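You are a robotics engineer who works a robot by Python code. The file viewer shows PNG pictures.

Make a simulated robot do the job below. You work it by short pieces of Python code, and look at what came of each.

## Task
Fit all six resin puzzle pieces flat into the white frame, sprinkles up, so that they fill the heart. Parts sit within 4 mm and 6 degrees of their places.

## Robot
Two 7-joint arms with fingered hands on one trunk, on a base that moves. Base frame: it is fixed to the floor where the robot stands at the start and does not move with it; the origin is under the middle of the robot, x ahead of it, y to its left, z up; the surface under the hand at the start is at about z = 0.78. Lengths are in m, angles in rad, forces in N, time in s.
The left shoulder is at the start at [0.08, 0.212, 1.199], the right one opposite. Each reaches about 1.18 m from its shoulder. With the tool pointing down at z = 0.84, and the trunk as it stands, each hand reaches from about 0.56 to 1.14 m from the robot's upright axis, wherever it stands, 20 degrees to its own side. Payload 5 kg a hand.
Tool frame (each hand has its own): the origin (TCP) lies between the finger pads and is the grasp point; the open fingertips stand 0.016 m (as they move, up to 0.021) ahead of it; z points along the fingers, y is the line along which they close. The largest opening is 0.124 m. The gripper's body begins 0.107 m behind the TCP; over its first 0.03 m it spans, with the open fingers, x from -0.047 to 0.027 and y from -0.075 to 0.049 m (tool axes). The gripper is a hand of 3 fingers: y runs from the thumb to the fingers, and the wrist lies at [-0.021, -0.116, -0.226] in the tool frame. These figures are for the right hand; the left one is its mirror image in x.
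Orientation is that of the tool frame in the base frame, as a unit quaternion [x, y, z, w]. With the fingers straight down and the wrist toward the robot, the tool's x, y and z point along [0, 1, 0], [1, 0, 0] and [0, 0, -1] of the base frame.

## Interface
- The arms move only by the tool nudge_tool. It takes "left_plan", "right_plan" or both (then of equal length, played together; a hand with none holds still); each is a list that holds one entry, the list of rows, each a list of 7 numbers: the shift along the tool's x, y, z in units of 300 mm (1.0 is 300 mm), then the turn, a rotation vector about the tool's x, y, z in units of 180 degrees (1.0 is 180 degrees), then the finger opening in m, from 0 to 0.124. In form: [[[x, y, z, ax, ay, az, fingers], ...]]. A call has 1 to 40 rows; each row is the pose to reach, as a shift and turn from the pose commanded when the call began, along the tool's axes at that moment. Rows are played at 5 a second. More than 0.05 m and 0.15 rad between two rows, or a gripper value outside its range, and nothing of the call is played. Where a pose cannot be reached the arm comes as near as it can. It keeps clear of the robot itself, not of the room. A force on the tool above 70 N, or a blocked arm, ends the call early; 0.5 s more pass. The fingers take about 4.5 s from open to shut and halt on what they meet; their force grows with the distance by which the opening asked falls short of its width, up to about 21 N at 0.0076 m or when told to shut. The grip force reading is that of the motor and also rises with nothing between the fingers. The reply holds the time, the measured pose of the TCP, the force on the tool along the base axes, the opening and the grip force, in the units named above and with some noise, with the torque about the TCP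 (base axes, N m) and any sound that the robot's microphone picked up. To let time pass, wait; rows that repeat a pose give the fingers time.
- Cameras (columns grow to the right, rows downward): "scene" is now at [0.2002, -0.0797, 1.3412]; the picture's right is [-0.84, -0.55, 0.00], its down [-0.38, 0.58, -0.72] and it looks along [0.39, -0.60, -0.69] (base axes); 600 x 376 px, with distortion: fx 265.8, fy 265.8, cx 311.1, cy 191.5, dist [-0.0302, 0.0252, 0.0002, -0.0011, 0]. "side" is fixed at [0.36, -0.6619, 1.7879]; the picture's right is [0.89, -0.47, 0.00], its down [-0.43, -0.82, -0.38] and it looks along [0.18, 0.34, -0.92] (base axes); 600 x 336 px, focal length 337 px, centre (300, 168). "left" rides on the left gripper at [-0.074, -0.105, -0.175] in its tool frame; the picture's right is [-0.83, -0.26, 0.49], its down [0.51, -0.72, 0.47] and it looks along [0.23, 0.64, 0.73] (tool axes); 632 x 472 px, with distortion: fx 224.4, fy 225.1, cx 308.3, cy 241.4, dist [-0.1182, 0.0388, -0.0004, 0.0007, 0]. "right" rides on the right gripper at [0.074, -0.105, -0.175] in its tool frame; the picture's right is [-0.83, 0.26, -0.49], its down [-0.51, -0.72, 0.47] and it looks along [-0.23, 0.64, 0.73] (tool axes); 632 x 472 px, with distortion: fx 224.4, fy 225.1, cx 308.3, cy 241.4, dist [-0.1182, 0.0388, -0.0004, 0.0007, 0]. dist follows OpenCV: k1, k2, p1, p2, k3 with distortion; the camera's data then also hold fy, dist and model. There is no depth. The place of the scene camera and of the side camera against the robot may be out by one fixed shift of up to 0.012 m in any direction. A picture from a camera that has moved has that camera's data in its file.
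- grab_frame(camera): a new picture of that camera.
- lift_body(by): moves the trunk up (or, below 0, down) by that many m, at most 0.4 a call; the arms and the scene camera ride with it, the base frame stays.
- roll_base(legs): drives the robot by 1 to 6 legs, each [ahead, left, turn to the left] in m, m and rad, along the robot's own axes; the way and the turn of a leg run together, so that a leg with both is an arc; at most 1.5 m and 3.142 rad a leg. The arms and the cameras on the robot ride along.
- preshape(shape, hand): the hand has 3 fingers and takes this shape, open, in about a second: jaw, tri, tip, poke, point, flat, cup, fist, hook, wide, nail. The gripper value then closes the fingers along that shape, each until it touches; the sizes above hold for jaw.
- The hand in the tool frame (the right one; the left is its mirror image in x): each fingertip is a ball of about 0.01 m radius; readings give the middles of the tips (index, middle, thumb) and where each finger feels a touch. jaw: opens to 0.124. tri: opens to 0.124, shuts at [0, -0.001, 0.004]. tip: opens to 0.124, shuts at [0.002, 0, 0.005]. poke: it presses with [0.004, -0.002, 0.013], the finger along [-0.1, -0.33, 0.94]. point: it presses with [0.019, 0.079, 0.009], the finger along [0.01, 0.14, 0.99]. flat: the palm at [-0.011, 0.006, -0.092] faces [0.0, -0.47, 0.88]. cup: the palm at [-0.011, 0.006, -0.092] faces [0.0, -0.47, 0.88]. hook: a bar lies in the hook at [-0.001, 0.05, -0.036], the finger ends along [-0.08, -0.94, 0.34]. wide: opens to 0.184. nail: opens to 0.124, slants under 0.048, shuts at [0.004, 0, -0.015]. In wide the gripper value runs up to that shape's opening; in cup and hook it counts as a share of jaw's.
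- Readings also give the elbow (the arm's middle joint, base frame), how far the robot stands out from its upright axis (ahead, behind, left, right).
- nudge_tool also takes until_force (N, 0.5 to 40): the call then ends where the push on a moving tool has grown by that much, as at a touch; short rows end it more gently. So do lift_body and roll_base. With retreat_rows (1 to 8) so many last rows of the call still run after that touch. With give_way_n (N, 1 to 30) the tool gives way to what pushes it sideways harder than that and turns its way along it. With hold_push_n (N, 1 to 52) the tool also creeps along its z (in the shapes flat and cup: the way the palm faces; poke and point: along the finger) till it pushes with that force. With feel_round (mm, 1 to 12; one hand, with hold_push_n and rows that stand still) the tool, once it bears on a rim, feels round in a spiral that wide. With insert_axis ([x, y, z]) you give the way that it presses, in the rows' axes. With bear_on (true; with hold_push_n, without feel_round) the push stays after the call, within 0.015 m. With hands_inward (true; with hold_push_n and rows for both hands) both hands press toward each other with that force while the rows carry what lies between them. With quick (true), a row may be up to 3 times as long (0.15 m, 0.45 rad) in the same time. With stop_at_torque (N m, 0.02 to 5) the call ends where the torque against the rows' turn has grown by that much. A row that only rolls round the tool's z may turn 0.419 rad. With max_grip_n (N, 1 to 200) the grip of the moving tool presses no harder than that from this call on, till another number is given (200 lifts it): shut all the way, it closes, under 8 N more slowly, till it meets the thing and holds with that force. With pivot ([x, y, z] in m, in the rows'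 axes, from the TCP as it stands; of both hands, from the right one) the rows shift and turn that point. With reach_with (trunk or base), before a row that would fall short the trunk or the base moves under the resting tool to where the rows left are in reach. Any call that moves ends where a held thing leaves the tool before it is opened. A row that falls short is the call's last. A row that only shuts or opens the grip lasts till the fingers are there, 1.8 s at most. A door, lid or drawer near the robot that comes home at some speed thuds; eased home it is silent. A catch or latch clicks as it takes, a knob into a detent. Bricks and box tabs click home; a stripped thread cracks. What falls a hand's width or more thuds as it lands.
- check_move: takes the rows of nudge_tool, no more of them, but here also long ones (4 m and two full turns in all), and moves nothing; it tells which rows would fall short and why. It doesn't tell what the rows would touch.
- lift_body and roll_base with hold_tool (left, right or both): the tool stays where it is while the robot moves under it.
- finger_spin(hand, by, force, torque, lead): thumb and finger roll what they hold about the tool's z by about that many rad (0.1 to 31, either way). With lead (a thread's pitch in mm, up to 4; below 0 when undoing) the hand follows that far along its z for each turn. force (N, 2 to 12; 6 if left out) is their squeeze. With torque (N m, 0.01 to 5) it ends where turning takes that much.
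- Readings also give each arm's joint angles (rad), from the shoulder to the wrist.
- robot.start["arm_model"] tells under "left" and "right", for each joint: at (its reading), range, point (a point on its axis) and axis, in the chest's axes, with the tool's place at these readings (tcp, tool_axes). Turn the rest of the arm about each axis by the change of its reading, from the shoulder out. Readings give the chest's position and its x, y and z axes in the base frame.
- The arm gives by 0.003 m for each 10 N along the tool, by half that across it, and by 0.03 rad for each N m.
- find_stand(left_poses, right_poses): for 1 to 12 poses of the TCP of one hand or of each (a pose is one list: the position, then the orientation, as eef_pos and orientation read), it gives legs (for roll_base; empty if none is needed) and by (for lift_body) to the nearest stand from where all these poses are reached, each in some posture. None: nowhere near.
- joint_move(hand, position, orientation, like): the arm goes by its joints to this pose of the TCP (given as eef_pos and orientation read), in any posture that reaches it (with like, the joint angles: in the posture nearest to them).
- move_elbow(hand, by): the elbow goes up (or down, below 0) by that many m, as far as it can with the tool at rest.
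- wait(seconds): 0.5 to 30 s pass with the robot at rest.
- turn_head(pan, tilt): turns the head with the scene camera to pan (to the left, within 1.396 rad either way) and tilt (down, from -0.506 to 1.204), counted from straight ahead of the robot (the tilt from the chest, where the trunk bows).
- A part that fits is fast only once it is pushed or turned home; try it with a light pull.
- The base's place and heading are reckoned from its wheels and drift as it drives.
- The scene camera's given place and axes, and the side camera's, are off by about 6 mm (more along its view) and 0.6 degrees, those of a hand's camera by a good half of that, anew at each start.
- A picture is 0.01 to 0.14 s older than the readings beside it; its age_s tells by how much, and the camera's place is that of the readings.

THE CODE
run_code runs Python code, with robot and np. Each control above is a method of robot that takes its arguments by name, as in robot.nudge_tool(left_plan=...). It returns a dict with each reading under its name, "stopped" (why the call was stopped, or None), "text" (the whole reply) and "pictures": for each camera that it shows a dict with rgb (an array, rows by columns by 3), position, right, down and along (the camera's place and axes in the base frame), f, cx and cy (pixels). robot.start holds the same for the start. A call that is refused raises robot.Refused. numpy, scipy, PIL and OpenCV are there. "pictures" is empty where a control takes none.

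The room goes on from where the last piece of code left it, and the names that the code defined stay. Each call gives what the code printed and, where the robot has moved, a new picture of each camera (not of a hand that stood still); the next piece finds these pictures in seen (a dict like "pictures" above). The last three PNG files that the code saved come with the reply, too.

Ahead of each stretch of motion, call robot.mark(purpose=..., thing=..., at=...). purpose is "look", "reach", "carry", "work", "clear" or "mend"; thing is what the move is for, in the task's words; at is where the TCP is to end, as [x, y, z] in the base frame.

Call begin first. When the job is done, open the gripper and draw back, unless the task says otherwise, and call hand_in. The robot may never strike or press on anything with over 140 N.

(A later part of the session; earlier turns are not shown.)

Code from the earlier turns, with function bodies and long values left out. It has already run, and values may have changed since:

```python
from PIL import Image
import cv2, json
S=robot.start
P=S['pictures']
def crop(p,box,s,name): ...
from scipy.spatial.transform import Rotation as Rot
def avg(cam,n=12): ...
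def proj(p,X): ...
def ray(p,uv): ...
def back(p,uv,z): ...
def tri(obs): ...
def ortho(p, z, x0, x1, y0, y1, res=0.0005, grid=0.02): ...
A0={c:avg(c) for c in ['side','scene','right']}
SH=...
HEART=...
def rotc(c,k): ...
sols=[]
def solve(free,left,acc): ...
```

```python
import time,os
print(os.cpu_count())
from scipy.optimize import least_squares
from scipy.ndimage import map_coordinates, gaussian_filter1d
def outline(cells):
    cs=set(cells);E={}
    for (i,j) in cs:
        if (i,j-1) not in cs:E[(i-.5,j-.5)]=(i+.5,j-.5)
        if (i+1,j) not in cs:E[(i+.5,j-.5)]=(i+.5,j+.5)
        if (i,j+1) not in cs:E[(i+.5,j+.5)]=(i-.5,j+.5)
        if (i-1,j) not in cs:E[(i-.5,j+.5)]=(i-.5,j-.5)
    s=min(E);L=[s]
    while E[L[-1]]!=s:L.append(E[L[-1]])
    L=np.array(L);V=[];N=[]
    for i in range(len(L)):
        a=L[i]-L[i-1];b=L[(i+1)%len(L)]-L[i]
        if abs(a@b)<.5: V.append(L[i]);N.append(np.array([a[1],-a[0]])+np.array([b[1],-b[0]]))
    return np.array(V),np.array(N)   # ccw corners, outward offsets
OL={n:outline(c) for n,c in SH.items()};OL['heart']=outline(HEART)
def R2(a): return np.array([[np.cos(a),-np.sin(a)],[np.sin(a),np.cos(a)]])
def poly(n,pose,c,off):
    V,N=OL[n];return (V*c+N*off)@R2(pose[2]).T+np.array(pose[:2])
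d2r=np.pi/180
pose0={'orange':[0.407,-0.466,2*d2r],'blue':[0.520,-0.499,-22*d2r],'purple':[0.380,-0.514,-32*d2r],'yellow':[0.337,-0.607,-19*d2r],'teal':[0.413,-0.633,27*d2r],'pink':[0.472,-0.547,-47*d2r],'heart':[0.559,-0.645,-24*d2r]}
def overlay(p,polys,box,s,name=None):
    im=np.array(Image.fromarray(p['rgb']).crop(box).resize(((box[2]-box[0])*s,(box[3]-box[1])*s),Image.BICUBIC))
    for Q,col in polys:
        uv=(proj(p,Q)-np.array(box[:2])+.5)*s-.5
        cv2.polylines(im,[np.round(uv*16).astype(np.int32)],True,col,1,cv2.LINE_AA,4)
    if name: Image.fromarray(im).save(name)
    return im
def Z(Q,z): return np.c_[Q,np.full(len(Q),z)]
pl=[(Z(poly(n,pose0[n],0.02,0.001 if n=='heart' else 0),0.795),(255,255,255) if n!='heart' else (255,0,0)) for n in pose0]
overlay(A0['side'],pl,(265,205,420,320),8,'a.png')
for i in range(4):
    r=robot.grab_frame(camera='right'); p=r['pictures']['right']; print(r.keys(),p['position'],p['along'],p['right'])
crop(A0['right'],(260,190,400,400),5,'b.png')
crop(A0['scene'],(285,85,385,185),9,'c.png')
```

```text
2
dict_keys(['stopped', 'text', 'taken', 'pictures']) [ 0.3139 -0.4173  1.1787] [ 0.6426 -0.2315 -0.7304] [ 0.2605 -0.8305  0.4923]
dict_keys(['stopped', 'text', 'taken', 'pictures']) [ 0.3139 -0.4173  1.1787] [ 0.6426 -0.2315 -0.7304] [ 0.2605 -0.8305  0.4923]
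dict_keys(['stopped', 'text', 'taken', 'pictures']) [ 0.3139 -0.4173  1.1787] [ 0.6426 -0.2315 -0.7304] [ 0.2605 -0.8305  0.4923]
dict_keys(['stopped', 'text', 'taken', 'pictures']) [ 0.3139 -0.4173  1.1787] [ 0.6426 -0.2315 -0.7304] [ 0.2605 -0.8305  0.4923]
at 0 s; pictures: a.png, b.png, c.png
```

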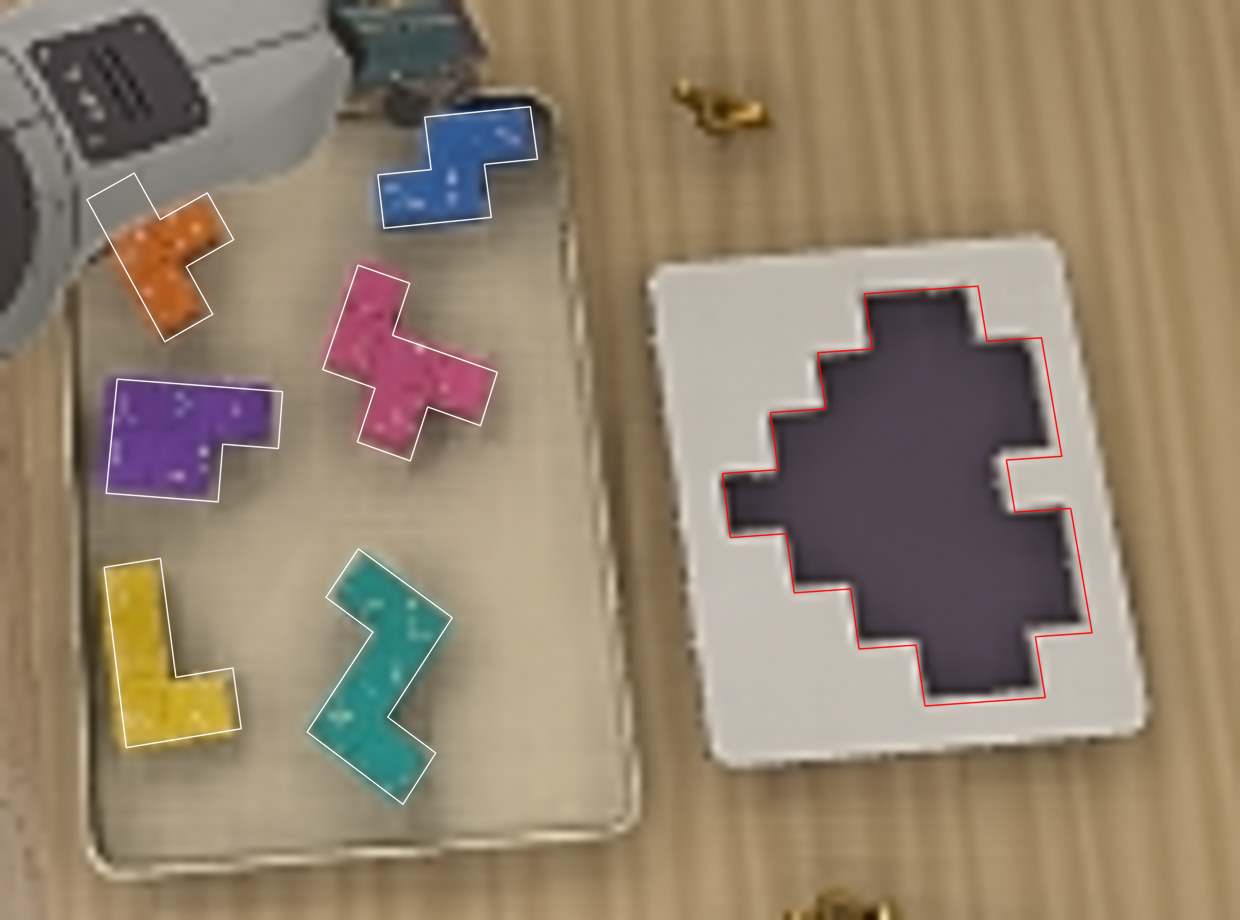

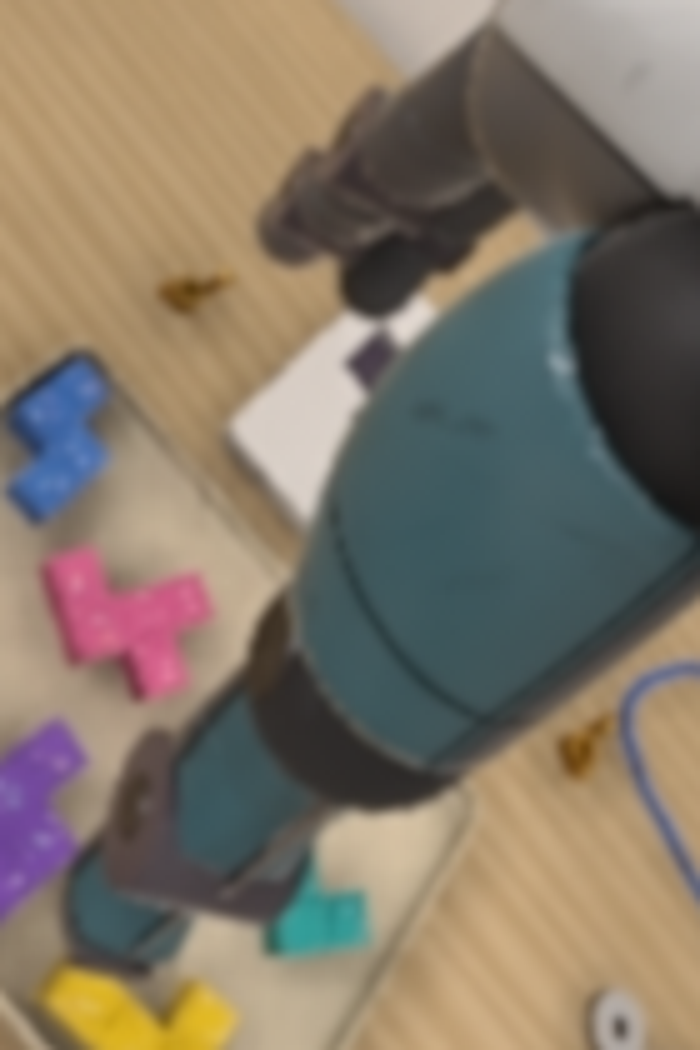

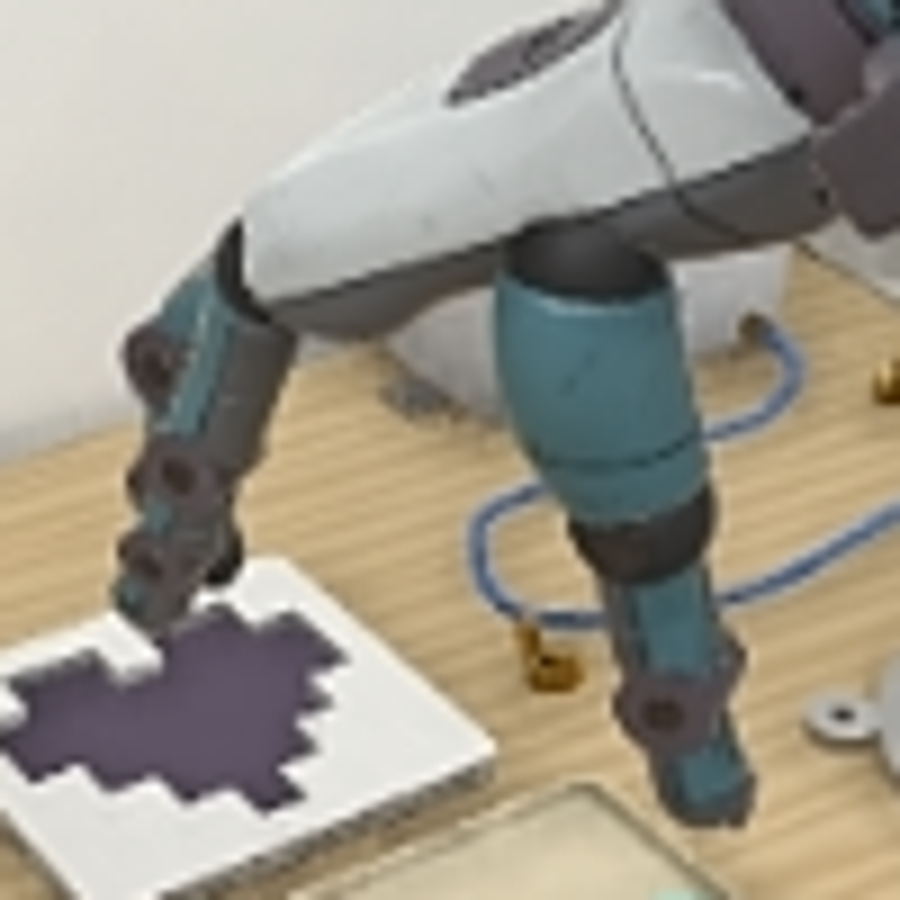

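```python
SS=2
def cover(uv,GX,GY):
    out=np.zeros(GX.shape,np.float32)
    xs=GX[0];ys=GY[:,0]
    i0,i1=np.searchsorted(xs,[uv[:,0].min()-1,uv[:,0].max()+1]);j0,j1=np.searchsorted(ys,[uv[:,1].min()-1,uv[:,1].max()+1])
    if i1<=i0 or j1<=j0: return out
    X=xs[None,i0:i1];Y=ys[j0:j1,None]
    d2=np.full((j1-j0,i1-i0),1e9);ins=np.zeros(d2.shape,bool)
    for a,b in zip(uv,np.roll(uv,-1,0)):
        e=b-a;px=X-a[0];py=Y-a[1];t=np.clip((px*e[0]+py*e[1])/(e@e+1e-12),0,1)
        d2=np.minimum(d2,(px-t*e[0])**2+(py-t*e[1])**2)
        if abs(e[1])>1e-12: ins^=((a[1]>Y)!=(b[1]>Y))&(px<py*e[0]/e[1])
    out[j0:j1,i0:i1]=np.clip(.5+np.sqrt(d2)*np.where(ins,1,-1)*SS,0,1)
    return out
def quadcov(uv,GX,GY):
    # thin-safe cover of a convex quad
    ar=np.sum(uv[:,0]*np.roll(uv[:,1],-1)-uv[:,1]*np.roll(uv[:,0],-1));s=1 if ar>0 else -1
    out=np.zeros(GX.shape,np.float32);xs=GX[0];ys=GY[:,0]
    i0,i1=np.searchsorted(xs,[uv[:,0].min()-1,uv[:,0].max()+1]);j0,j1=np.searchsorted(ys,[uv[:,1].min()-1,uv[:,1].max()+1])
    if i1<=i0 or j1<=j0: return out
    X=xs[None,i0:i1];Y=ys[j0:j1,None];h=[]
    for a,b in zip(uv,np.roll(uv,-1,0)):
        e=b-a;e=e/(np.linalg.norm(e)+1e-12);h.append(np.clip(.5+s*SS*(e[0]*(Y-a[1])-e[1]*(X-a[0])),0,1))
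    out[j0:j1,i0:i1]=np.clip(h[0]+h[2]-1,0,1)*np.clip(h[1]+h[3]-1,0,1);return out
def camadj(p,d,e=None):
    q=dict(p);R=np.c_[p['right'],p['down'],p['along']];u,_,vt=np.linalg.svd(R);R=u@vt
    q['position']=p['position']+R@d[:3];R=R@Rot.from_rotvec(d[3:6]).as_matrix()
    if e is not None:
        q['position']=q['position']+e[:3];R=Rot.from_rotvec(e[3:]).as_matrix()@R
    q['right'],q['down'],q['along']=R.T;return q
def grid(box):
    return np.meshgrid((np.arange((box[2]-box[0])*SS)+.5)/SS-.5+box[0],(np.arange((box[3]-box[1])*SS)+.5)/SS-.5+box[1])
def fin(m,sig):
    m=cv2.GaussianBlur(m.astype(np.float32),(21,21),abs(sig)*SS+1e-3);return cv2.resize(m,(m.shape[1]//SS,m.shape[0]//SS),interpolation=cv2.INTER_AREA)
def layers(p,T,B,G,sig,hole=False):
    t=proj(p,T);b=proj(p,B);top=cover(t,*G);n=len(T);up=T[0]-B[0];up=up/np.linalg.norm(up)
    acc=(1-top) if hole else top.copy();L=[acc.copy()]+[np.zeros_like(top) for _ in range(4)]
    e0=T[1]-T[0];e0/=np.linalg.norm(e0);e1=np.cross(up,e0);F=[]
    for i in range(n):
        j=(i+1)%n;e=T[j]-T[i];nr=np.cross(e,up)*(-1 if hole else 1);v=p['position']-(T[i]+T[j])/2
        if nr@v>0:F.append((np.linalg.norm(v),i,j,int(round(np.arctan2(e@e1,e@e0)/(np.pi/2)))%4))
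    for _,i,j,k in sorted(F):
        c=np.minimum(quadcov(np.array([t[i],t[j],b[j],b[i]]),*G),1-acc);acc+=c;L[1+k]+=c
    if hole:
        fl=1-acc;L.append(fl);sc=np.linalg.norm(t[1]-t[0])/np.linalg.norm(T[1]-T[0])
        L.append(fl*cv2.GaussianBlur(acc,(0,0),0.005*p['f']/np.linalg.norm(p['position']-T.mean(0))*SS))
    return np.stack([fin(m,sig) for m in L],-1)
# parameters
PR={};SG={};MU={};ST={}
def par(k,v,sg,st):
    PR[k]=np.array(v,float).ravel();MU[k]=PR[k].copy();SG[k]=np.broadcast_to(np.array(sg,float),PR[k].shape).copy();ST[k]=np.broadcast_to(np.array(st,float),PR[k].shape).copy()
st6=[1e-4]*3+[2e-4]*3
par('c_right',np.zeros(6),[.0025]*3+[.004]*3,st6);par('c_left',np.zeros(6),[.0025]*3+[.004]*3,st6)
par('c_scene',np.zeros(6),[.008]*3+[.008]*3,st6);par('c_side',np.zeros(6),[.008]*3+[.008]*3,st6)
for c,s in(('right',.9),('scene',.5),('side',.3),('left',.8)):par('s_'+c,[s],.3,.02)
par('cell',[.0192],.002,2e-5);par('poff',[0],.002,5e-5);par('hoff',[.001],.002,5e-5)
par('zp',[.795],.01,1e-4);par('th',[.012],.01,1e-4);par('zf',[.79],.01,1e-4);par('dp',[.004],.004,1e-4)
for n in pose0:par(n,pose0[n],[.05,.05,.5],[1e-4,1e-4,2e-3])
class Blk:
    def __init__(s,p,cam,n,key=None,vk=None,mask=None,zk=None,w=1):
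        s.p=p;s.cam=cam;s.n=n;s.key=key or n;s.vk=vk;s.mask=mask;s.hole=n=='heart';s.zk=zk or('zf' if s.hole else 'zp');s.w0=w
        s.keys=['c_'+cam,'s_'+cam,'cell',s.key,s.zk]+(['hoff','dp'] if s.hole else['poff','th'])+([vk] if vk else[])
        s.extra=0
    def camera(s): return camadj(s.p,PR['c_'+s.cam],PR[s.vk] if s.vk else None)
    def geo(s):
        Q=poly(s.n,PR[s.key],PR['cell'][0],PR['hoff' if s.hole else 'poff'][0]);z=PR[s.zk][0]
        return Z(Q,z),Z(Q,z-PR['dp' if s.hole else 'th'][0])
    def lay(s): return layers(s.camera(),*s.geo(),s.G,np.hypot(PR['s_'+s.cam][0],s.extra),s.hole)
    def prep(s,extra=0):
        s.extra=extra;c=s.camera();T,B=s.geo();uv=proj(c,np.r_[T,B]);H,W=s.p['rgb'].shape[:2];m=int(7+3*extra)
        s.box=b=(max(0,int(uv[:,0].min())-m),max(0,int(uv[:,1].min())-m),min(W,int(uv[:,0].max())+m+1),min(H,int(uv[:,1].max())+m+1))
        s.G=grid(b);I=s.p.get('rgbf',s.p['rgb']).astype(np.float32)
        if extra:I=cv2.GaussianBlur(I,(0,0),extra)
        I=I[b[1]:b[3],b[0]:b[2]];L=s.lay();top=L[...,0];sil=(L[...,:5].sum(-1))
        k=cv2.getStructuringElement(cv2.MORPH_ELLIPSE,(int(2*round(2.4+1.5*extra+(s.cam=='right'))+1),)*2)
        band=(cv2.dilate((sil>.5).astype(np.uint8),k)>0)&~(cv2.erode((top>.5).astype(np.uint8),k)>0)
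        ok=np.ones(band.shape,bool) if s.mask is None else ~s.mask[b[1]:b[3],b[0]:b[2]]
        s.sel=band&ok;s.I=I
        if s.hole: s.Pm=np.eye(3)/np.sqrt(3)
        else:
            bg=np.median(I[s.sel&(sil<.03)],0) if (s.sel&(sil<.03)).any() else np.ones(3);s.Pm=np.linalg.svd(bg[None])[2][1:].T
        s.Y=I[s.sel]@s.Pm;s.w=np.ones(len(s.Y));A=L[s.sel]
        for _ in range(4):
            r=s.fitc(A);e=np.linalg.norm(r,axis=1);sc=max(2.5*np.median(e),4);s.w=1/np.sqrt(1+(e/sc)**2)
        s.sc=sc
    def fitc(s,A):
        Aw=A*s.w[:,None];n=A.shape[1];Rg=np.zeros((4,n))
        for k in range(4):Rg[k,0]=-.6 if not s.hole else -.55;Rg[k,1+k]=1
        s.C=np.linalg.solve(Aw.T@Aw+1.0*Rg.T@Rg+1e-4*np.eye(n),Aw.T@(s.Y*s.w[:,None]));return s.Y-A@s.C
    def res(s): return (s.fitc(s.lay()[s.sel])*s.w[:,None]).ravel()/s.sc*s.w0
def fit(blks,free,extras=(2,1,0,0,0),verbose=True):
    idx={};n=0
    for k in free:idx[k]=n;n+=len(PR[k])
    for ex in extras:
        H=np.zeros((n,n));g=np.zeros(n)
        for k in free:
            i=np.arange(idx[k],idx[k]+len(PR[k]));H[i,i]+=1/SG[k]**2;g[i]+=(PR[k]-MU[k])/SG[k]**2
        for b in blks:
            b.prep(ex);r0=b.res();J=[];ii=[]
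            for k in b.keys:
                if k in idx:
                    for j in range(len(PR[k])):
                        PR[k][j]+=ST[k][j];J.append((b.res()-r0)/ST[k][j]);PR[k][j]-=ST[k][j];ii.append(idx[k]+j)
            if J:J=np.array(J);H[np.ix_(ii,ii)]+=J@J.T;g[ii]+=J@r0
        d=-np.linalg.solve(H,g)
        for k in free:PR[k]+=d[idx[k]:idx[k]+len(PR[k])]
    sd=np.sqrt(np.diag(np.linalg.inv(H)))
    if verbose:
        for k in free:print(k,np.round(PR[k],4),'+-',np.round(sd[idx[k]:idx[k]+len(PR[k])],4))
        print('scale',[round(float(b.sc),1) for b in blks])
def show(blks,name,s=None,pad=8):
    bx=np.array([b.box for b in blks]);H,W=blks[0].p['rgb'].shape[:2]
    box=(max(0,bx[:,0].min()-pad),max(0,bx[:,1].min()-pad),min(W,bx[:,2].max()+pad),min(H,bx[:,3].max()+pad))
    s=s or max(1,int(1000/max(box[2]-box[0],box[3]-box[1])));pl=[]
    for b in blks:
        T,B=b.geo();pl+=[(B,(0,0,0)),(T,(255,0,0) if b.hole else (255,255,255))]
    overlay(blks[0].camera(),pl,box,s,name)
def pmask(p,*polys):
    m=np.zeros(p['rgb'].shape[:2],np.uint8)
    for q in polys:cv2.fillPoly(m,[np.array(q,np.int32)],1)
    return m>0
np.set_printoptions(suppress=True,linewidth=160)
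ms={'side':pmask(A0['side'],[(260,255),(279,235),(290,229),(308,224),(312,215),(260,200)]),
    'scene':pmask(A0['scene'],[(296,140),(296,153),(302,158),(308,154),(314,149),(314,140)]),
    'right':pmask(A0['right'],[(272,365),(272,381),(290,386),(300,378),(313,375),(324,362),(330,340),(290,334)])}
B0={c:[Blk(A0[c],c,n,mask=ms[c]) for n in pose0 if not(c=='right' and n=='heart')] for c in A0}
allb=sum(B0.values(),[])
t=time.time()
fit(allb,['c_scene','c_side']+list(pose0),(2,2,1.5,1,1),False)
fit(allb,[k for k in PR if 'left' not in k],(1,0,0,0,0,0,0))
print(time.time()-t)
for c in B0:show(B0[c],c+'.png')
```

```text
c_right [-0.0038 -0.008  -0.0041 -0.0034  0.0113 -0.0037] +- [0.0008 0.0007 0.0007 0.0009 0.0016 0.0013]
c_scene [-0.007  -0.0111  0.0058 -0.0001  0.0036 -0.0047] +- [0.0011 0.0006 0.0012 0.0005 0.0013 0.0013]
c_side [-0.0024 -0.0039  0.0069 -0.0023  0.0106  0.0163] +- [0.0014 0.0009 0.0018 0.0005 0.0012 0.0016]
s_right [1.4557] +- [0.015]
s_scene [0.9843] +- [0.0171]
s_side [0.9456] +- [0.0179]
cell [0.0198] +- [0.]
poff [-0.0006] +- [0.]
hoff [-0.0004] +- [0.0002]
zp [0.8034] +- [0.0008]
th [0.0125] +- [0.0002]
zf [0.7968] +- [0.0009]
dp [0.002] +- [0.0012]
orange [ 0.4106 -0.4637  0.0435] +- [0.0004 0.0006 0.0021]
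blue [ 0.5231 -0.4998 -0.3985] +- [0.0006 0.0007 0.0029]
purple [ 0.383  -0.5109 -0.5479] +- [0.0005 0.0007 0.0022]
yellow [ 0.3387 -0.6042 -0.3688] +- [0.0005 0.0007 0.0022]
teal [ 0.4154 -0.6319  0.3998] +- [0.0005 0.0008 0.0027]
pink [ 0.4763 -0.5452 -0.8562] +- [0.0005 0.0007 0.0024]
heart [ 0.5598 -0.645  -0.4229] +- [0.0007 0.0008 0.0025]
scale [6.0, 5.5, 6.1, 10.5, 6.0, 5.6, 34.1, 6.1, 9.5, 5.3, 5.9, 6.8, 5.5, 33.9, 5.1, 7.9, 4.0, 6.4, 6.1, 5.1]
9.354867458343506
at 0 s; pictures: side.png, scene.png, right.png
```

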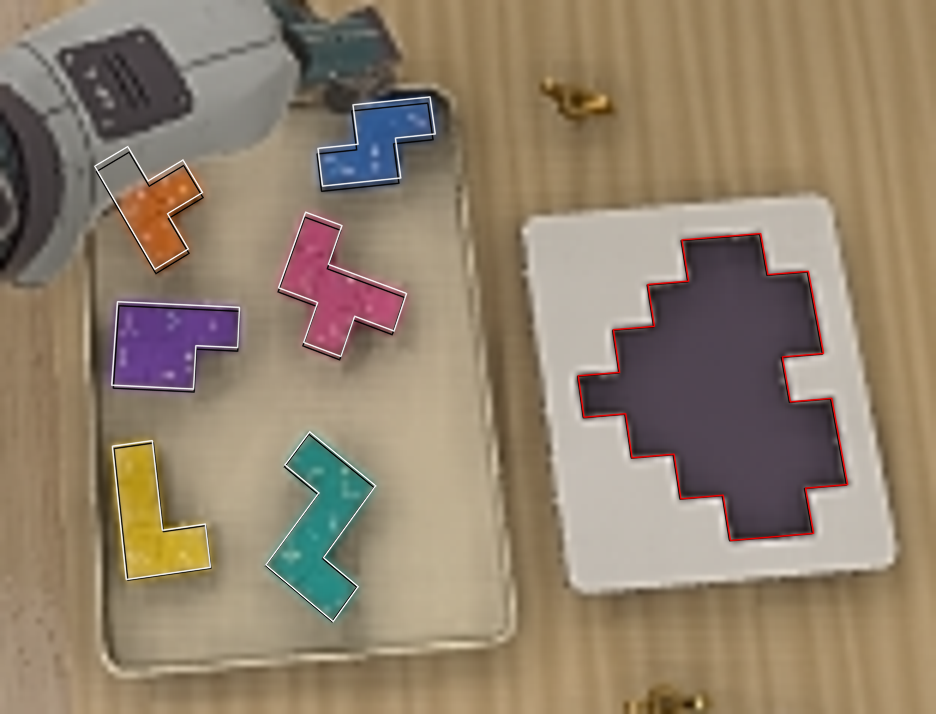

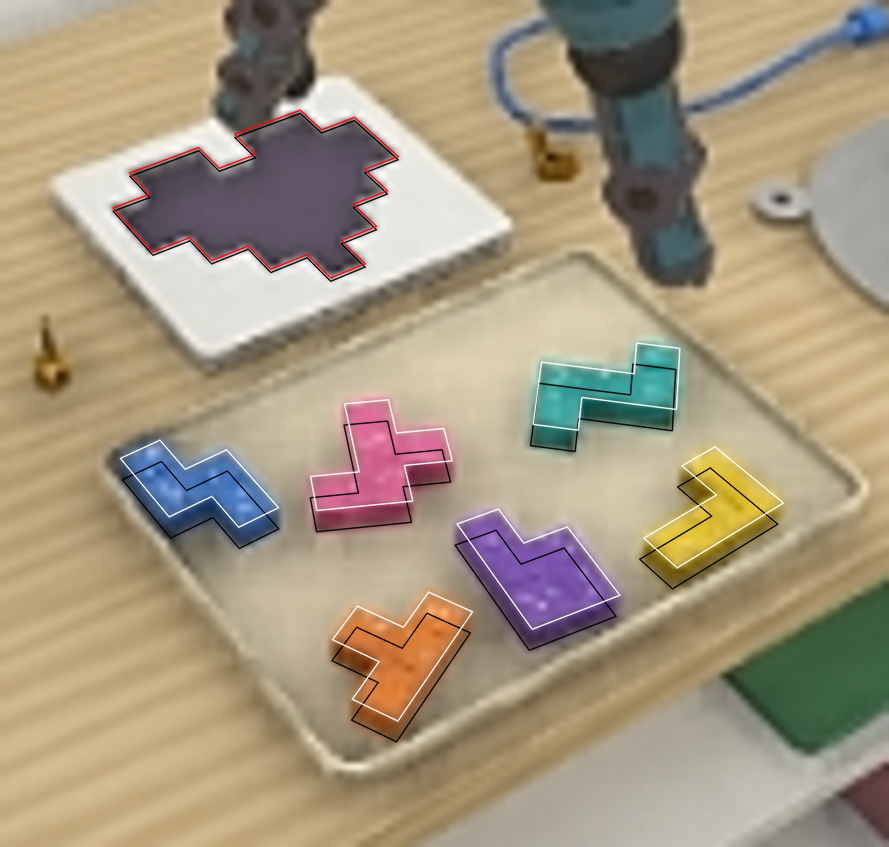

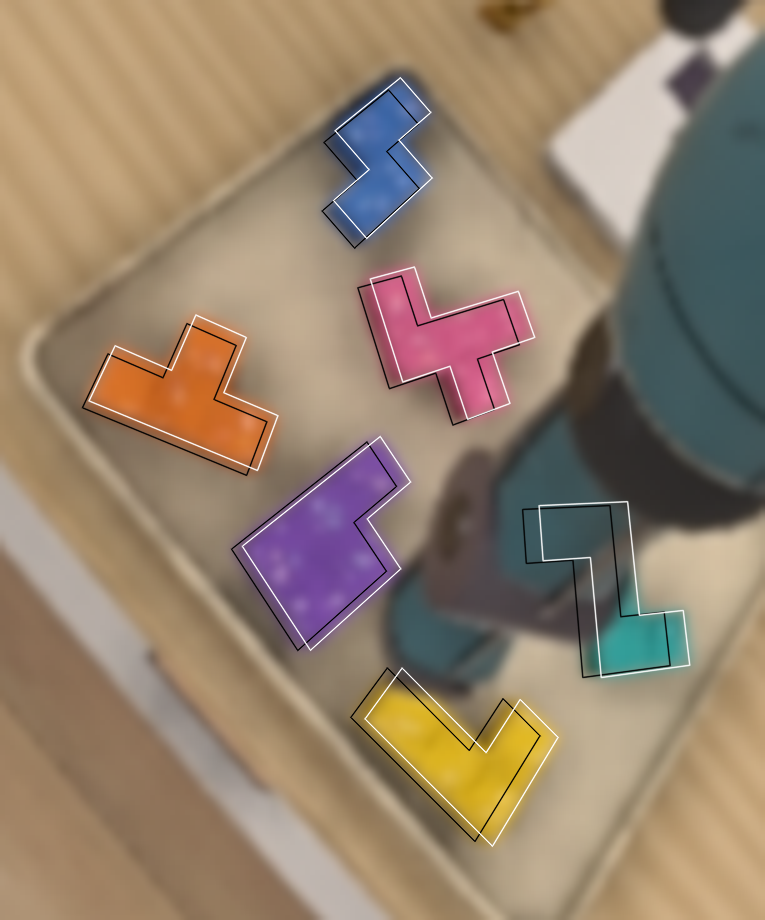

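```python
def Rdown(psi):
    y=np.array([np.cos(psi),np.sin(psi),0]);z=np.array([0,0,-1.]);return np.c_[np.cross(y,z),y,z]
CMD={'p':np.array([0.4192,-0.4916,1.004]),'R':Rdown(0),'g':0.124}
def rowsof(poses,c=None):
    c=c or CMD
    return [[*map(float,c['R'].T@(np.array(p)-c['p'])/.3),*map(float,Rot.from_matrix(c['R'].T@R).as_rotvec()/np.pi),float(g)] for p,R,g in poses]
r=robot.check_move(right_plan=[rowsof([([0.39,-0.52,0.80],Rdown(0),.06)])]);print(r)
for nm,pos in(('purple',[0.39,-0.525,0.80]),('yellow',[0.345,-0.59,0.80]),('frame',[0.63,-0.63,0.80]),('frame2',[0.61,-0.72,0.80])):
    for sg in(1,-1):
        angs=np.arange(0,176,15)*sg
        r=robot.check_move(right_plan=[rowsof([(pos,Rdown(a*d2r),.06) for a in angs])]);print(nm,sg,r['text'])
```

```text
{'stopped': None, 'text': 'every row is in reach\nright fingertips at the last pose, as now bent (base frame): [[0.461, -0.511, 0.797], [0.462, -0.536, 0.796], [0.318, -0.52, 0.798]]', 'every row is in reach': '', 'right fingertips at the last pose, as now bent (base frame)': [[0.461, -0.511, 0.797], [0.462, -0.536, 0.796], [0.318, -0.52, 0.798]], 'pictures': {}}
purple 1 every row is in reach
right fingertips at the last pose, as now bent (base frame): [[0.319, -0.515, 0.796], [0.324, -0.491, 0.795], [0.459, -0.544, 0.799]]
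purple -1 right hand would fall short: row 10, 11, 12 (row 10: joint 7 at its end (1 is at the shoulder); short by 0.001 m and 0.122 rad; another posture of the arm reaches the last pose; with reach_with the robot looks for a place from which the rows are in reach)
right fingertips at the last pose, as now bent (base frame): [[0.323, -0.552, 0.796], [0.316, -0.528, 0.795], [0.459, -0.507, 0.799]]
yellow 1 every row is in reach
right fingertips at the last pose, as now bent (base frame): [[0.274, -0.58, 0.796], [0.279, -0.556, 0.795], [0.414, -0.609, 0.798]]
yellow -1 right hand would fall short: row 11, 12 (row 11: joint 7 at its end (1 is at the shoulder); short by 0.0 m and 0.157 rad; another posture of the arm reaches the last pose; with reach_with the robot looks for a place from which the rows are in reach)
right fingertips at the last pose, as now bent (base frame): [[0.278, -0.617, 0.796], [0.271, -0.593, 0.795], [0.414, -0.571, 0.798]]
frame 1 every row is in reach
right fingertips at the last pose, as now bent (base frame): [[0.559, -0.621, 0.797], [0.564, -0.596, 0.796], [0.699, -0.649, 0.799]]
frame -1 every row is in reach
right fingertips at the last pose, as now bent (base frame): [[0.563, -0.657, 0.797], [0.556, -0.633, 0.796], [0.699, -0.612, 0.799]]
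frame2 1 every row is in reach
right fingertips at the last pose, as now bent (base frame): [[0.539, -0.711, 0.797], [0.544, -0.686, 0.796], [0.679, -0.739, 0.799]]
frame2 -1 every row is in reach
right fingertips at the last pose, as now bent (base frame): [[0.543, -0.747, 0.797], [0.536, -0.723, 0.796], [0.679, -0.702, 0.799]]
at 0 s; pictures: scene, side
```

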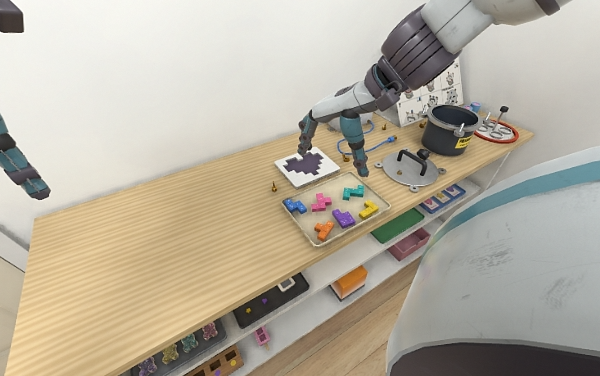

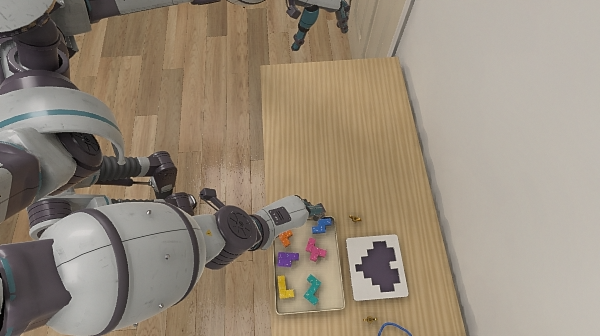

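```python
LOG=[]
def yaw(R): return np.arctan2(R[1,1],R[0,1])
def rep(r):
    LOG.append(r);R=Rot.from_quat(r['right_orientation']).as_matrix()
    print('t',r['clock'],'stop',r['stopped'],'pos',r['right_eef_pos'],'yaw %.2f'%(yaw(R)/d2r),'z',np.round(R[:,2],4),'F',r['right_wrist_force'],'w',r['right_width'],'gf',r['right_gripper_force'],'tips',r['right_fingertips'],{k:v for k,v in r.items() if k not in S and k!='pictures'})
    return r
CMD['psi']=0.
def go(p,psi=None,g=None,n=None,via=None,hold=0,**kw):
    p=np.array(p,float);p0=CMD['p'];a0=CMD['psi'];psi=a0 if psi is None else psi;g0=CMD['g'];g=g0 if g is None else g
    C=np.array([p0]+([np.array(v,float) for v in via] if via is not None else[])+[p])
    def bez(t):
        Q=C.copy()
        while len(Q)>1:Q=Q[:-1]*(1-t)+Q[1:]*t
        return Q[0]
    n=n or 1
    while True:
        u=np.arange(n+1)/n;s=.35*u+.65*(.5-.5*np.cos(np.pi*u));Ps=np.array([bez(t) for t in s]);As=a0+(psi-a0)*s
        if np.linalg.norm(np.diff(Ps,axis=0),axis=1).max()<.04 and np.abs(np.diff(As)).max()<.145:break
        n+=1
    poses=[(Ps[i],Rdown(As[i]),g) for i in range(1,n+1)];poses+=[poses[-1]]*hold
    r=robot.nudge_tool(right_plan=[rowsof(poses)],**kw)
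    CMD.update(p=p,psi=psi,R=Rdown(psi),g=g)
    if r['stopped']:CMD['p']=np.array(r['right_eef_pos'])
    return rep(r)
def cellxy(pose,c): return np.array(pose[:2])+R2(pose[2])@np.array(c,float)*0.02
tgt=[0.4185,-0.465,0.865]
robot.mark(purpose='reach',thing='orange T puzzle piece',at=[0.4185,-0.465,0.805])
r=rep(robot.preshape(shape='tip',hand='right'))
r=go(tgt,2.5*d2r,0.050,n=12);print(r['text'])
A1={c:avg(c,8) for c in ['side','scene','right']}
print(A1['right']['position'])
crop(A1['right'],(150,170,420,440),4,'a.png')
crop(A1['scene'],(280,140,390,250),9,'b.png')
```

```text
t 0.9 stop None pos [0.4191, -0.4914, 1.005] yaw 0.00 z [ 0.0028  0.     -1.    ] F [-0.6, -0.4, 0.1] w 0.1189 gf 0.0 tips [[0.001, 0.0674, 0.0041], [-0.0134, -0.0041, -0.0511], [0.0003, -0.0722, 0.0023]] {}
t 3.8 stop None pos [0.4176, -0.4652, 0.8643] yaw 2.43 z [ 0.0043 -0.0013 -1.    ] F [-0.6, 0.0, 0.3] w 0.0509 gf 0.1 tips [[0.0005, 0.0351, 0.0049], [-0.0129, -0.0039, -0.0555], [0.0006, -0.0368, 0.0026]] {"right joints allow a turn about the tool's z of": [0.175, -4.712]}
clock: 3.8
left_eef_pos: [0.7235, -0.1026, 1.0965]
left_orientation: [0.707, 0.707, 0.0, 0.0]
left_wrist_force: [0.0, 0.2, 0.2]
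left_wrist_torque: [0.01, -0.03, -0.04]
left_width: 0.1236
left_gripper_force: 0.0
left_shape: jaw
left_fingertips: [[-0.0083, 0.0715, 0.0041], [0.0163, 0.0731, 0.0054], [-0.0004, -0.0719, 0.0022]]
left_joint angles: [1.765, 0.188, -0.915, 1.838, 0.637, -2.011, 1.084]
left_elbow: [0.534, 0.2746, 1.0629]
right_eef_pos: [0.4176, -0.4652, 0.8643]
right_orientation: [0.692, 0.722, 0.001, 0.002]
right_wrist_force: [-0.6, 0.0, 0.3]
right_wrist_torque: [-0.03, -0.02, -0.03]
right_width: 0.0509
right_gripper_force: 0.1
right_shape: tip
right_fingertips: [[0.0005, 0.0351, 0.0049], [-0.0129, -0.0039, -0.0555], [0.0006, -0.0368, 0.0026]]
right_joint angles: [0.834, 2.096, -1.014, 2.468, 0.372, -0.4, 1.466]
right_elbow: [0.032, -0.6404, 1.4088]
right joints allow a turn about the tool's z of: [0.175, -4.712]
trunk travel left (down, up): [-0.394, 0.17]
robot x, y, heading: [-0.0015, 0.0003, 0.005]
stands out: [0.819, 0.273, 0.354, 0.729]
chest position: [0.0633, -0.0003, 1.2079]
chest axes: [[0.8652, 0.0, -0.5014], [0.0, 1.0, 0.0], [0.5014, 0.0, 0.8652]]
head pan, tilt: [-0.993, 0.766]
[ 0.3103 -0.3961  1.0396]
at 4 s; pictures: scene, right, side, a.png, b.png
```

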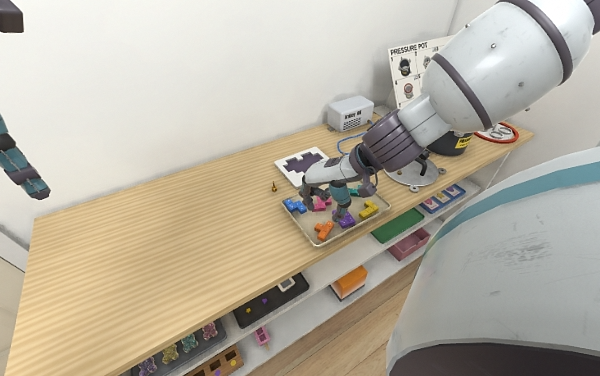

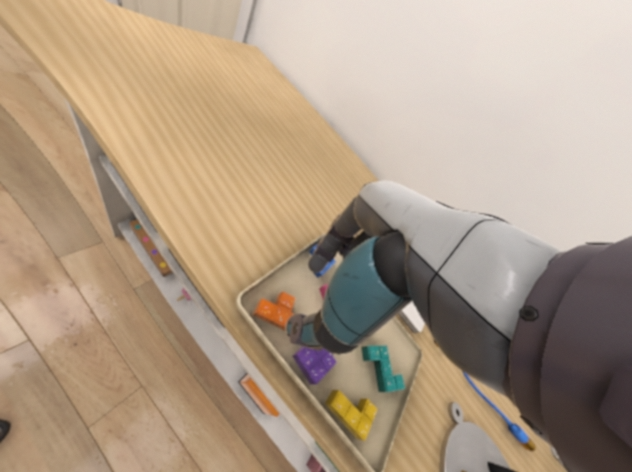

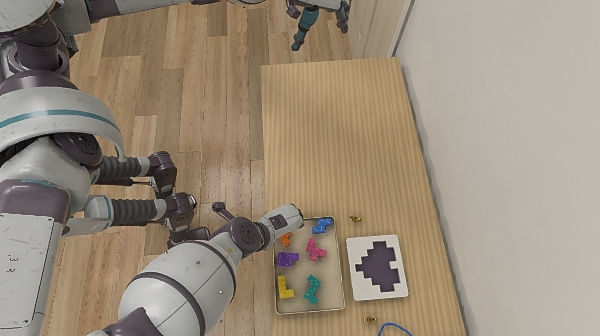

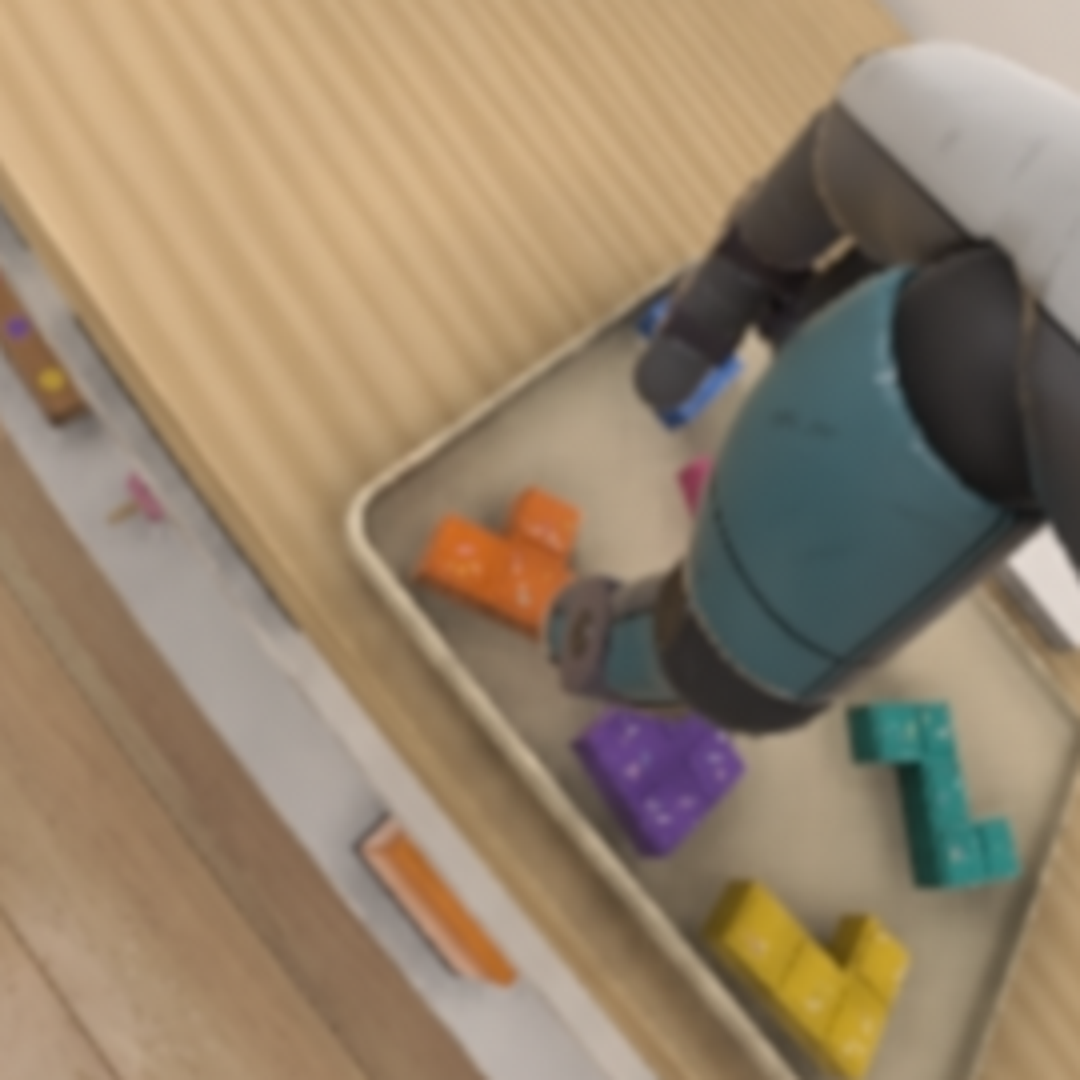

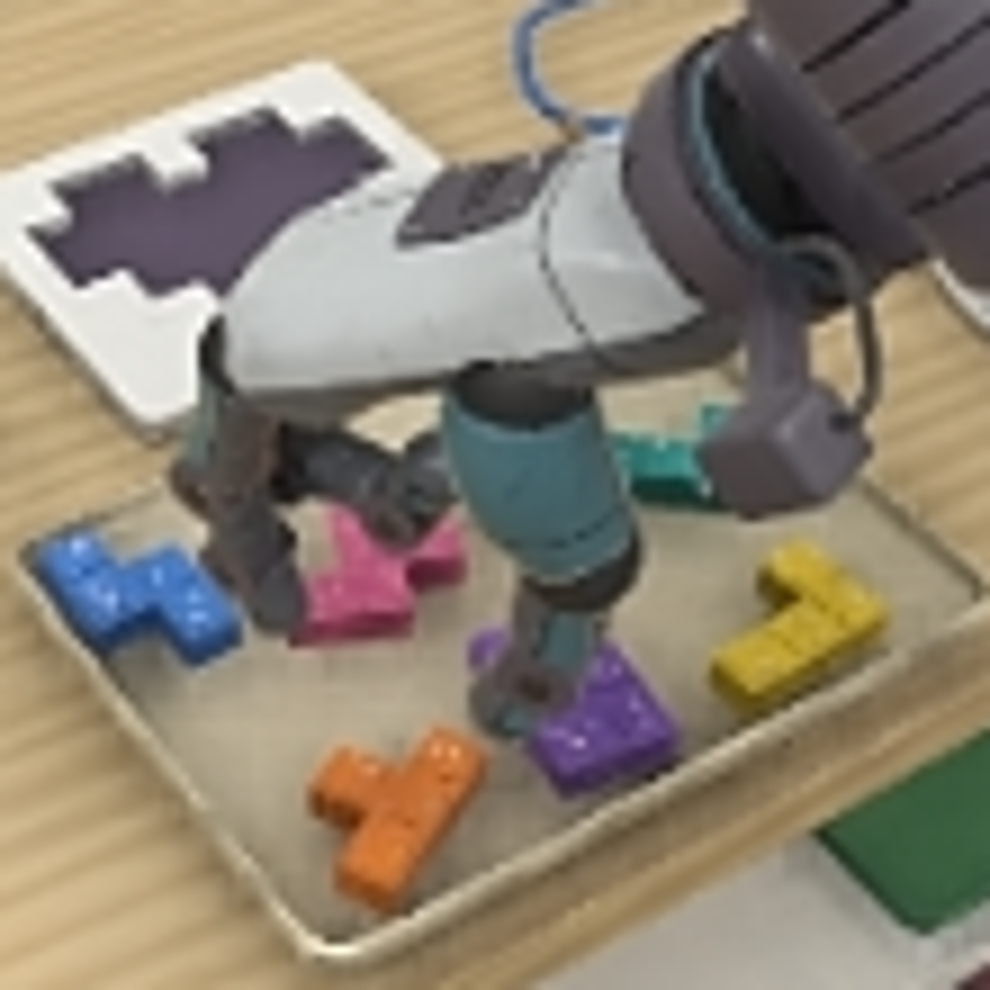

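```python
def intool(r,p):
    R=Rot.from_quat(r['right_orientation']).as_matrix()
    return np.round(R.T@(p['position']-np.array(r['right_eef_pos'])),4),np.round(R.T@p['right'],4),np.round(R.T@p['along'],4)
print(intool(S,S['pictures']['right']));print(intool(r,r['pictures']['right']));print(r['pictures']['right']['position'],seen['right']['position'],A1['right']['position'])
def colormask(p,n):
    hsv=cv2.cvtColor(p['rgb'],cv2.COLOR_RGB2HSV).astype(int);return hsv
HM=pmask(A1['right'],[(284,328),(288,314),(302,311),(317,309),(325,275),(336,256),(326,268),(314,278),(306,264),(322,228),(360,180),(420,180),(631,240),(631,471),(520,440),(440,340),(405,305),(380,330),(352,354),(334,356),(318,350),(292,347)])
ms['right']=pmask(A0['right'],[(271,365),(272,382),(290,388),(299,378),(314,377),(324,364),(326,352),(350,352),(360,300),(290,332)])
ms1={'right':HM,'side':pmask(A0['side'],[(260,255),(279,240),(292,231),(305,228),(307,210),(260,200)]),
     'scene':pmask(A0['scene'],[(297,192),(302,173),(312,163),(335,155),(380,140),(380,198),(352,205),(347,220),(336,224),(330,216),(334,203),(322,203),(316,213),(305,212)])}
par('v0',np.zeros(6),[.0003]*3+[.0007]*3,st6);par('v1',np.zeros(6),[.0003]*3+[.0007]*3,st6)
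B0={c:[Blk(A0[c],c,n,mask=ms[c],w=.3 if c=='right' else .15,vk='v0' if c=='right' else None) for n in pose0 if not(c=='right' and n in('heart','teal'))] for c in A0}
B1={'right':[Blk(A1['right'],'right',n,mask=HM,w=.3,vk='v1') for n in('orange','purple','yellow','teal')]}
allb=sum(B0.values(),[])+B1['right']
fit(allb,[k for k in PR if 'left' not in k and k[:2]!='s_' and k not in('poff','hoff','th','dp')],(2,2,1,1),False)
fit(allb,[k for k in PR if 'left' not in k],(0,0,0,0,0))
show(B1['right'],'a.png')
crop(A0['scene'],(275,165,395,255),10,'b.png')
```

```text
(array([ 0.0741, -0.1048, -0.174 ]), array([-0.8305,  0.2619, -0.4916]), array([-0.2315,  0.6405,  0.7322]))
Traceback (most recent call last):
  File "code8", line 5, in <module>
    print(intool(S,S['pictures']['right']));print(intool(r,r['pictures']['right']));print(r['pictures']['right']['position'],seen['right']['position'],A1['right']['position'])
                                                           ~~~~~~~~~~~~~^^^^^^^^^
KeyError: 'right'
at 4 s; pictures: none, as the robot has not moved
```

```python
print(r['pictures'].keys(),intool(r,seen['right']),seen['right']['position'],A1['right']['position'])
HM=pmask(A1['right'],[(284,328),(288,314),(302,311),(317,309),(325,275),(336,256),(326,268),(314,278),(306,264),(322,228),(360,180),(420,180),(631,240),(631,471),(520,440),(440,340),(405,305),(380,330),(352,354),(334,356),(318,350),(292,347)])
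ms['right']=pmask(A0['right'],[(271,365),(272,382),(290,388),(299,378),(314,377),(324,364),(326,352),(350,352),(360,300),(290,332)])
par('v0',np.zeros(6),[.0003]*3+[.0007]*3,st6);par('v1',np.zeros(6),[.0003]*3+[.0007]*3,st6)
B0={c:[Blk(A0[c],c,n,mask=ms[c],w=.3 if c=='right' else .15,vk='v0' if c=='right' else None) for n in pose0 if not(c=='right' and n in('heart','teal'))] for c in A0}
B1={'right':[Blk(A1['right'],'right',n,mask=HM,w=.3,vk='v1') for n in('orange','purple','yellow','teal')]}
allb=sum(B0.values(),[])+B1['right']
fit(allb,[k for k in PR if 'left' not in k and k[:2]!='s_' and k not in('poff','hoff','th','dp')],(2,2,1,1),False)
fit(allb,[k for k in PR if 'left' not in k],(0,0,0,0,0))
show(B1['right'],'a.png')
crop(A0['scene'],(275,165,395,255),10,'b.png')
crop(A1['side'],(265,205,355,320),10,'c.png')
```

```text
dict_keys([]) (array([ 0.0733, -0.1035, -0.1758]), array([-0.8299,  0.2623, -0.4925]), array([-0.2317,  0.6407,  0.732 ])) [ 0.3103 -0.3961  1.0396] [ 0.3103 -0.3961  1.0396]
c_right [-0.0027 -0.0019 -0.0036 -0.0014  0.0018 -0.0031] +- [0.001  0.0013 0.0013 0.002  0.0021 0.0024]
c_scene [ 0.0006 -0.0063  0.0063  0.0013 -0.0012 -0.006 ] +- [0.0039 0.0022 0.0036 0.0028 0.005  0.0042]
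c_side [-0.0007  0.0024  0.0071  0.0003  0.0033  0.0097] +- [0.0047 0.0031 0.0045 0.0028 0.0045 0.0043]
s_right [1.4583] +- [0.0392]
s_scene [0.9023] +- [0.1073]
s_side [0.7624] +- [0.1255]
cell [0.0196] +- [0.0001]
poff [-0.0005] +- [0.0001]
hoff [0.0001] +- [0.0009]
zp [0.7999] +- [0.0013]
th [0.0124] +- [0.0003]
zf [0.7946] +- [0.0029]
dp [0.0037] +- [0.0035]
orange [ 0.4059 -0.4649  0.0465] +- [0.001  0.0012 0.0052]
blue [ 0.5185 -0.5002 -0.3909] +- [0.0012 0.0013 0.0118]
purple [ 0.3785 -0.5122 -0.5416] +- [0.0009 0.0012 0.0056]
yellow [ 0.3346 -0.6053 -0.3639] +- [0.0009 0.0013 0.0041]
teal [ 0.4114 -0.6328  0.4056] +- [0.001  0.0014 0.0071]
pink [ 0.4717 -0.5457 -0.8541] +- [0.0011 0.0013 0.0086]
heart [ 0.5565 -0.6451 -0.4153] +- [0.0019 0.0019 0.013 ]
v0 [-0.0001 -0.0002  0.     -0.0005 -0.0001 -0.0001] +- [0.0003 0.0003 0.0003 0.0006 0.0006 0.0007]
v1 [ 0.      0.0003 -0.      0.0004 -0.     -0.    ] +- [0.0003 0.0003 0.0003 0.0007 0.0007 0.0007]
scale [7.7, 8.0, 7.4, 13.7, 8.2, 6.1, 29.7, 7.5, 9.5, 6.1, 6.2, 7.0, 5.7, 31.6, 5.0, 8.9, 4.0, 5.9, 5.3, 5.5, 5.0, 4.2, 5.9]
at 4 s; pictures: a.png, b.png, c.png
```

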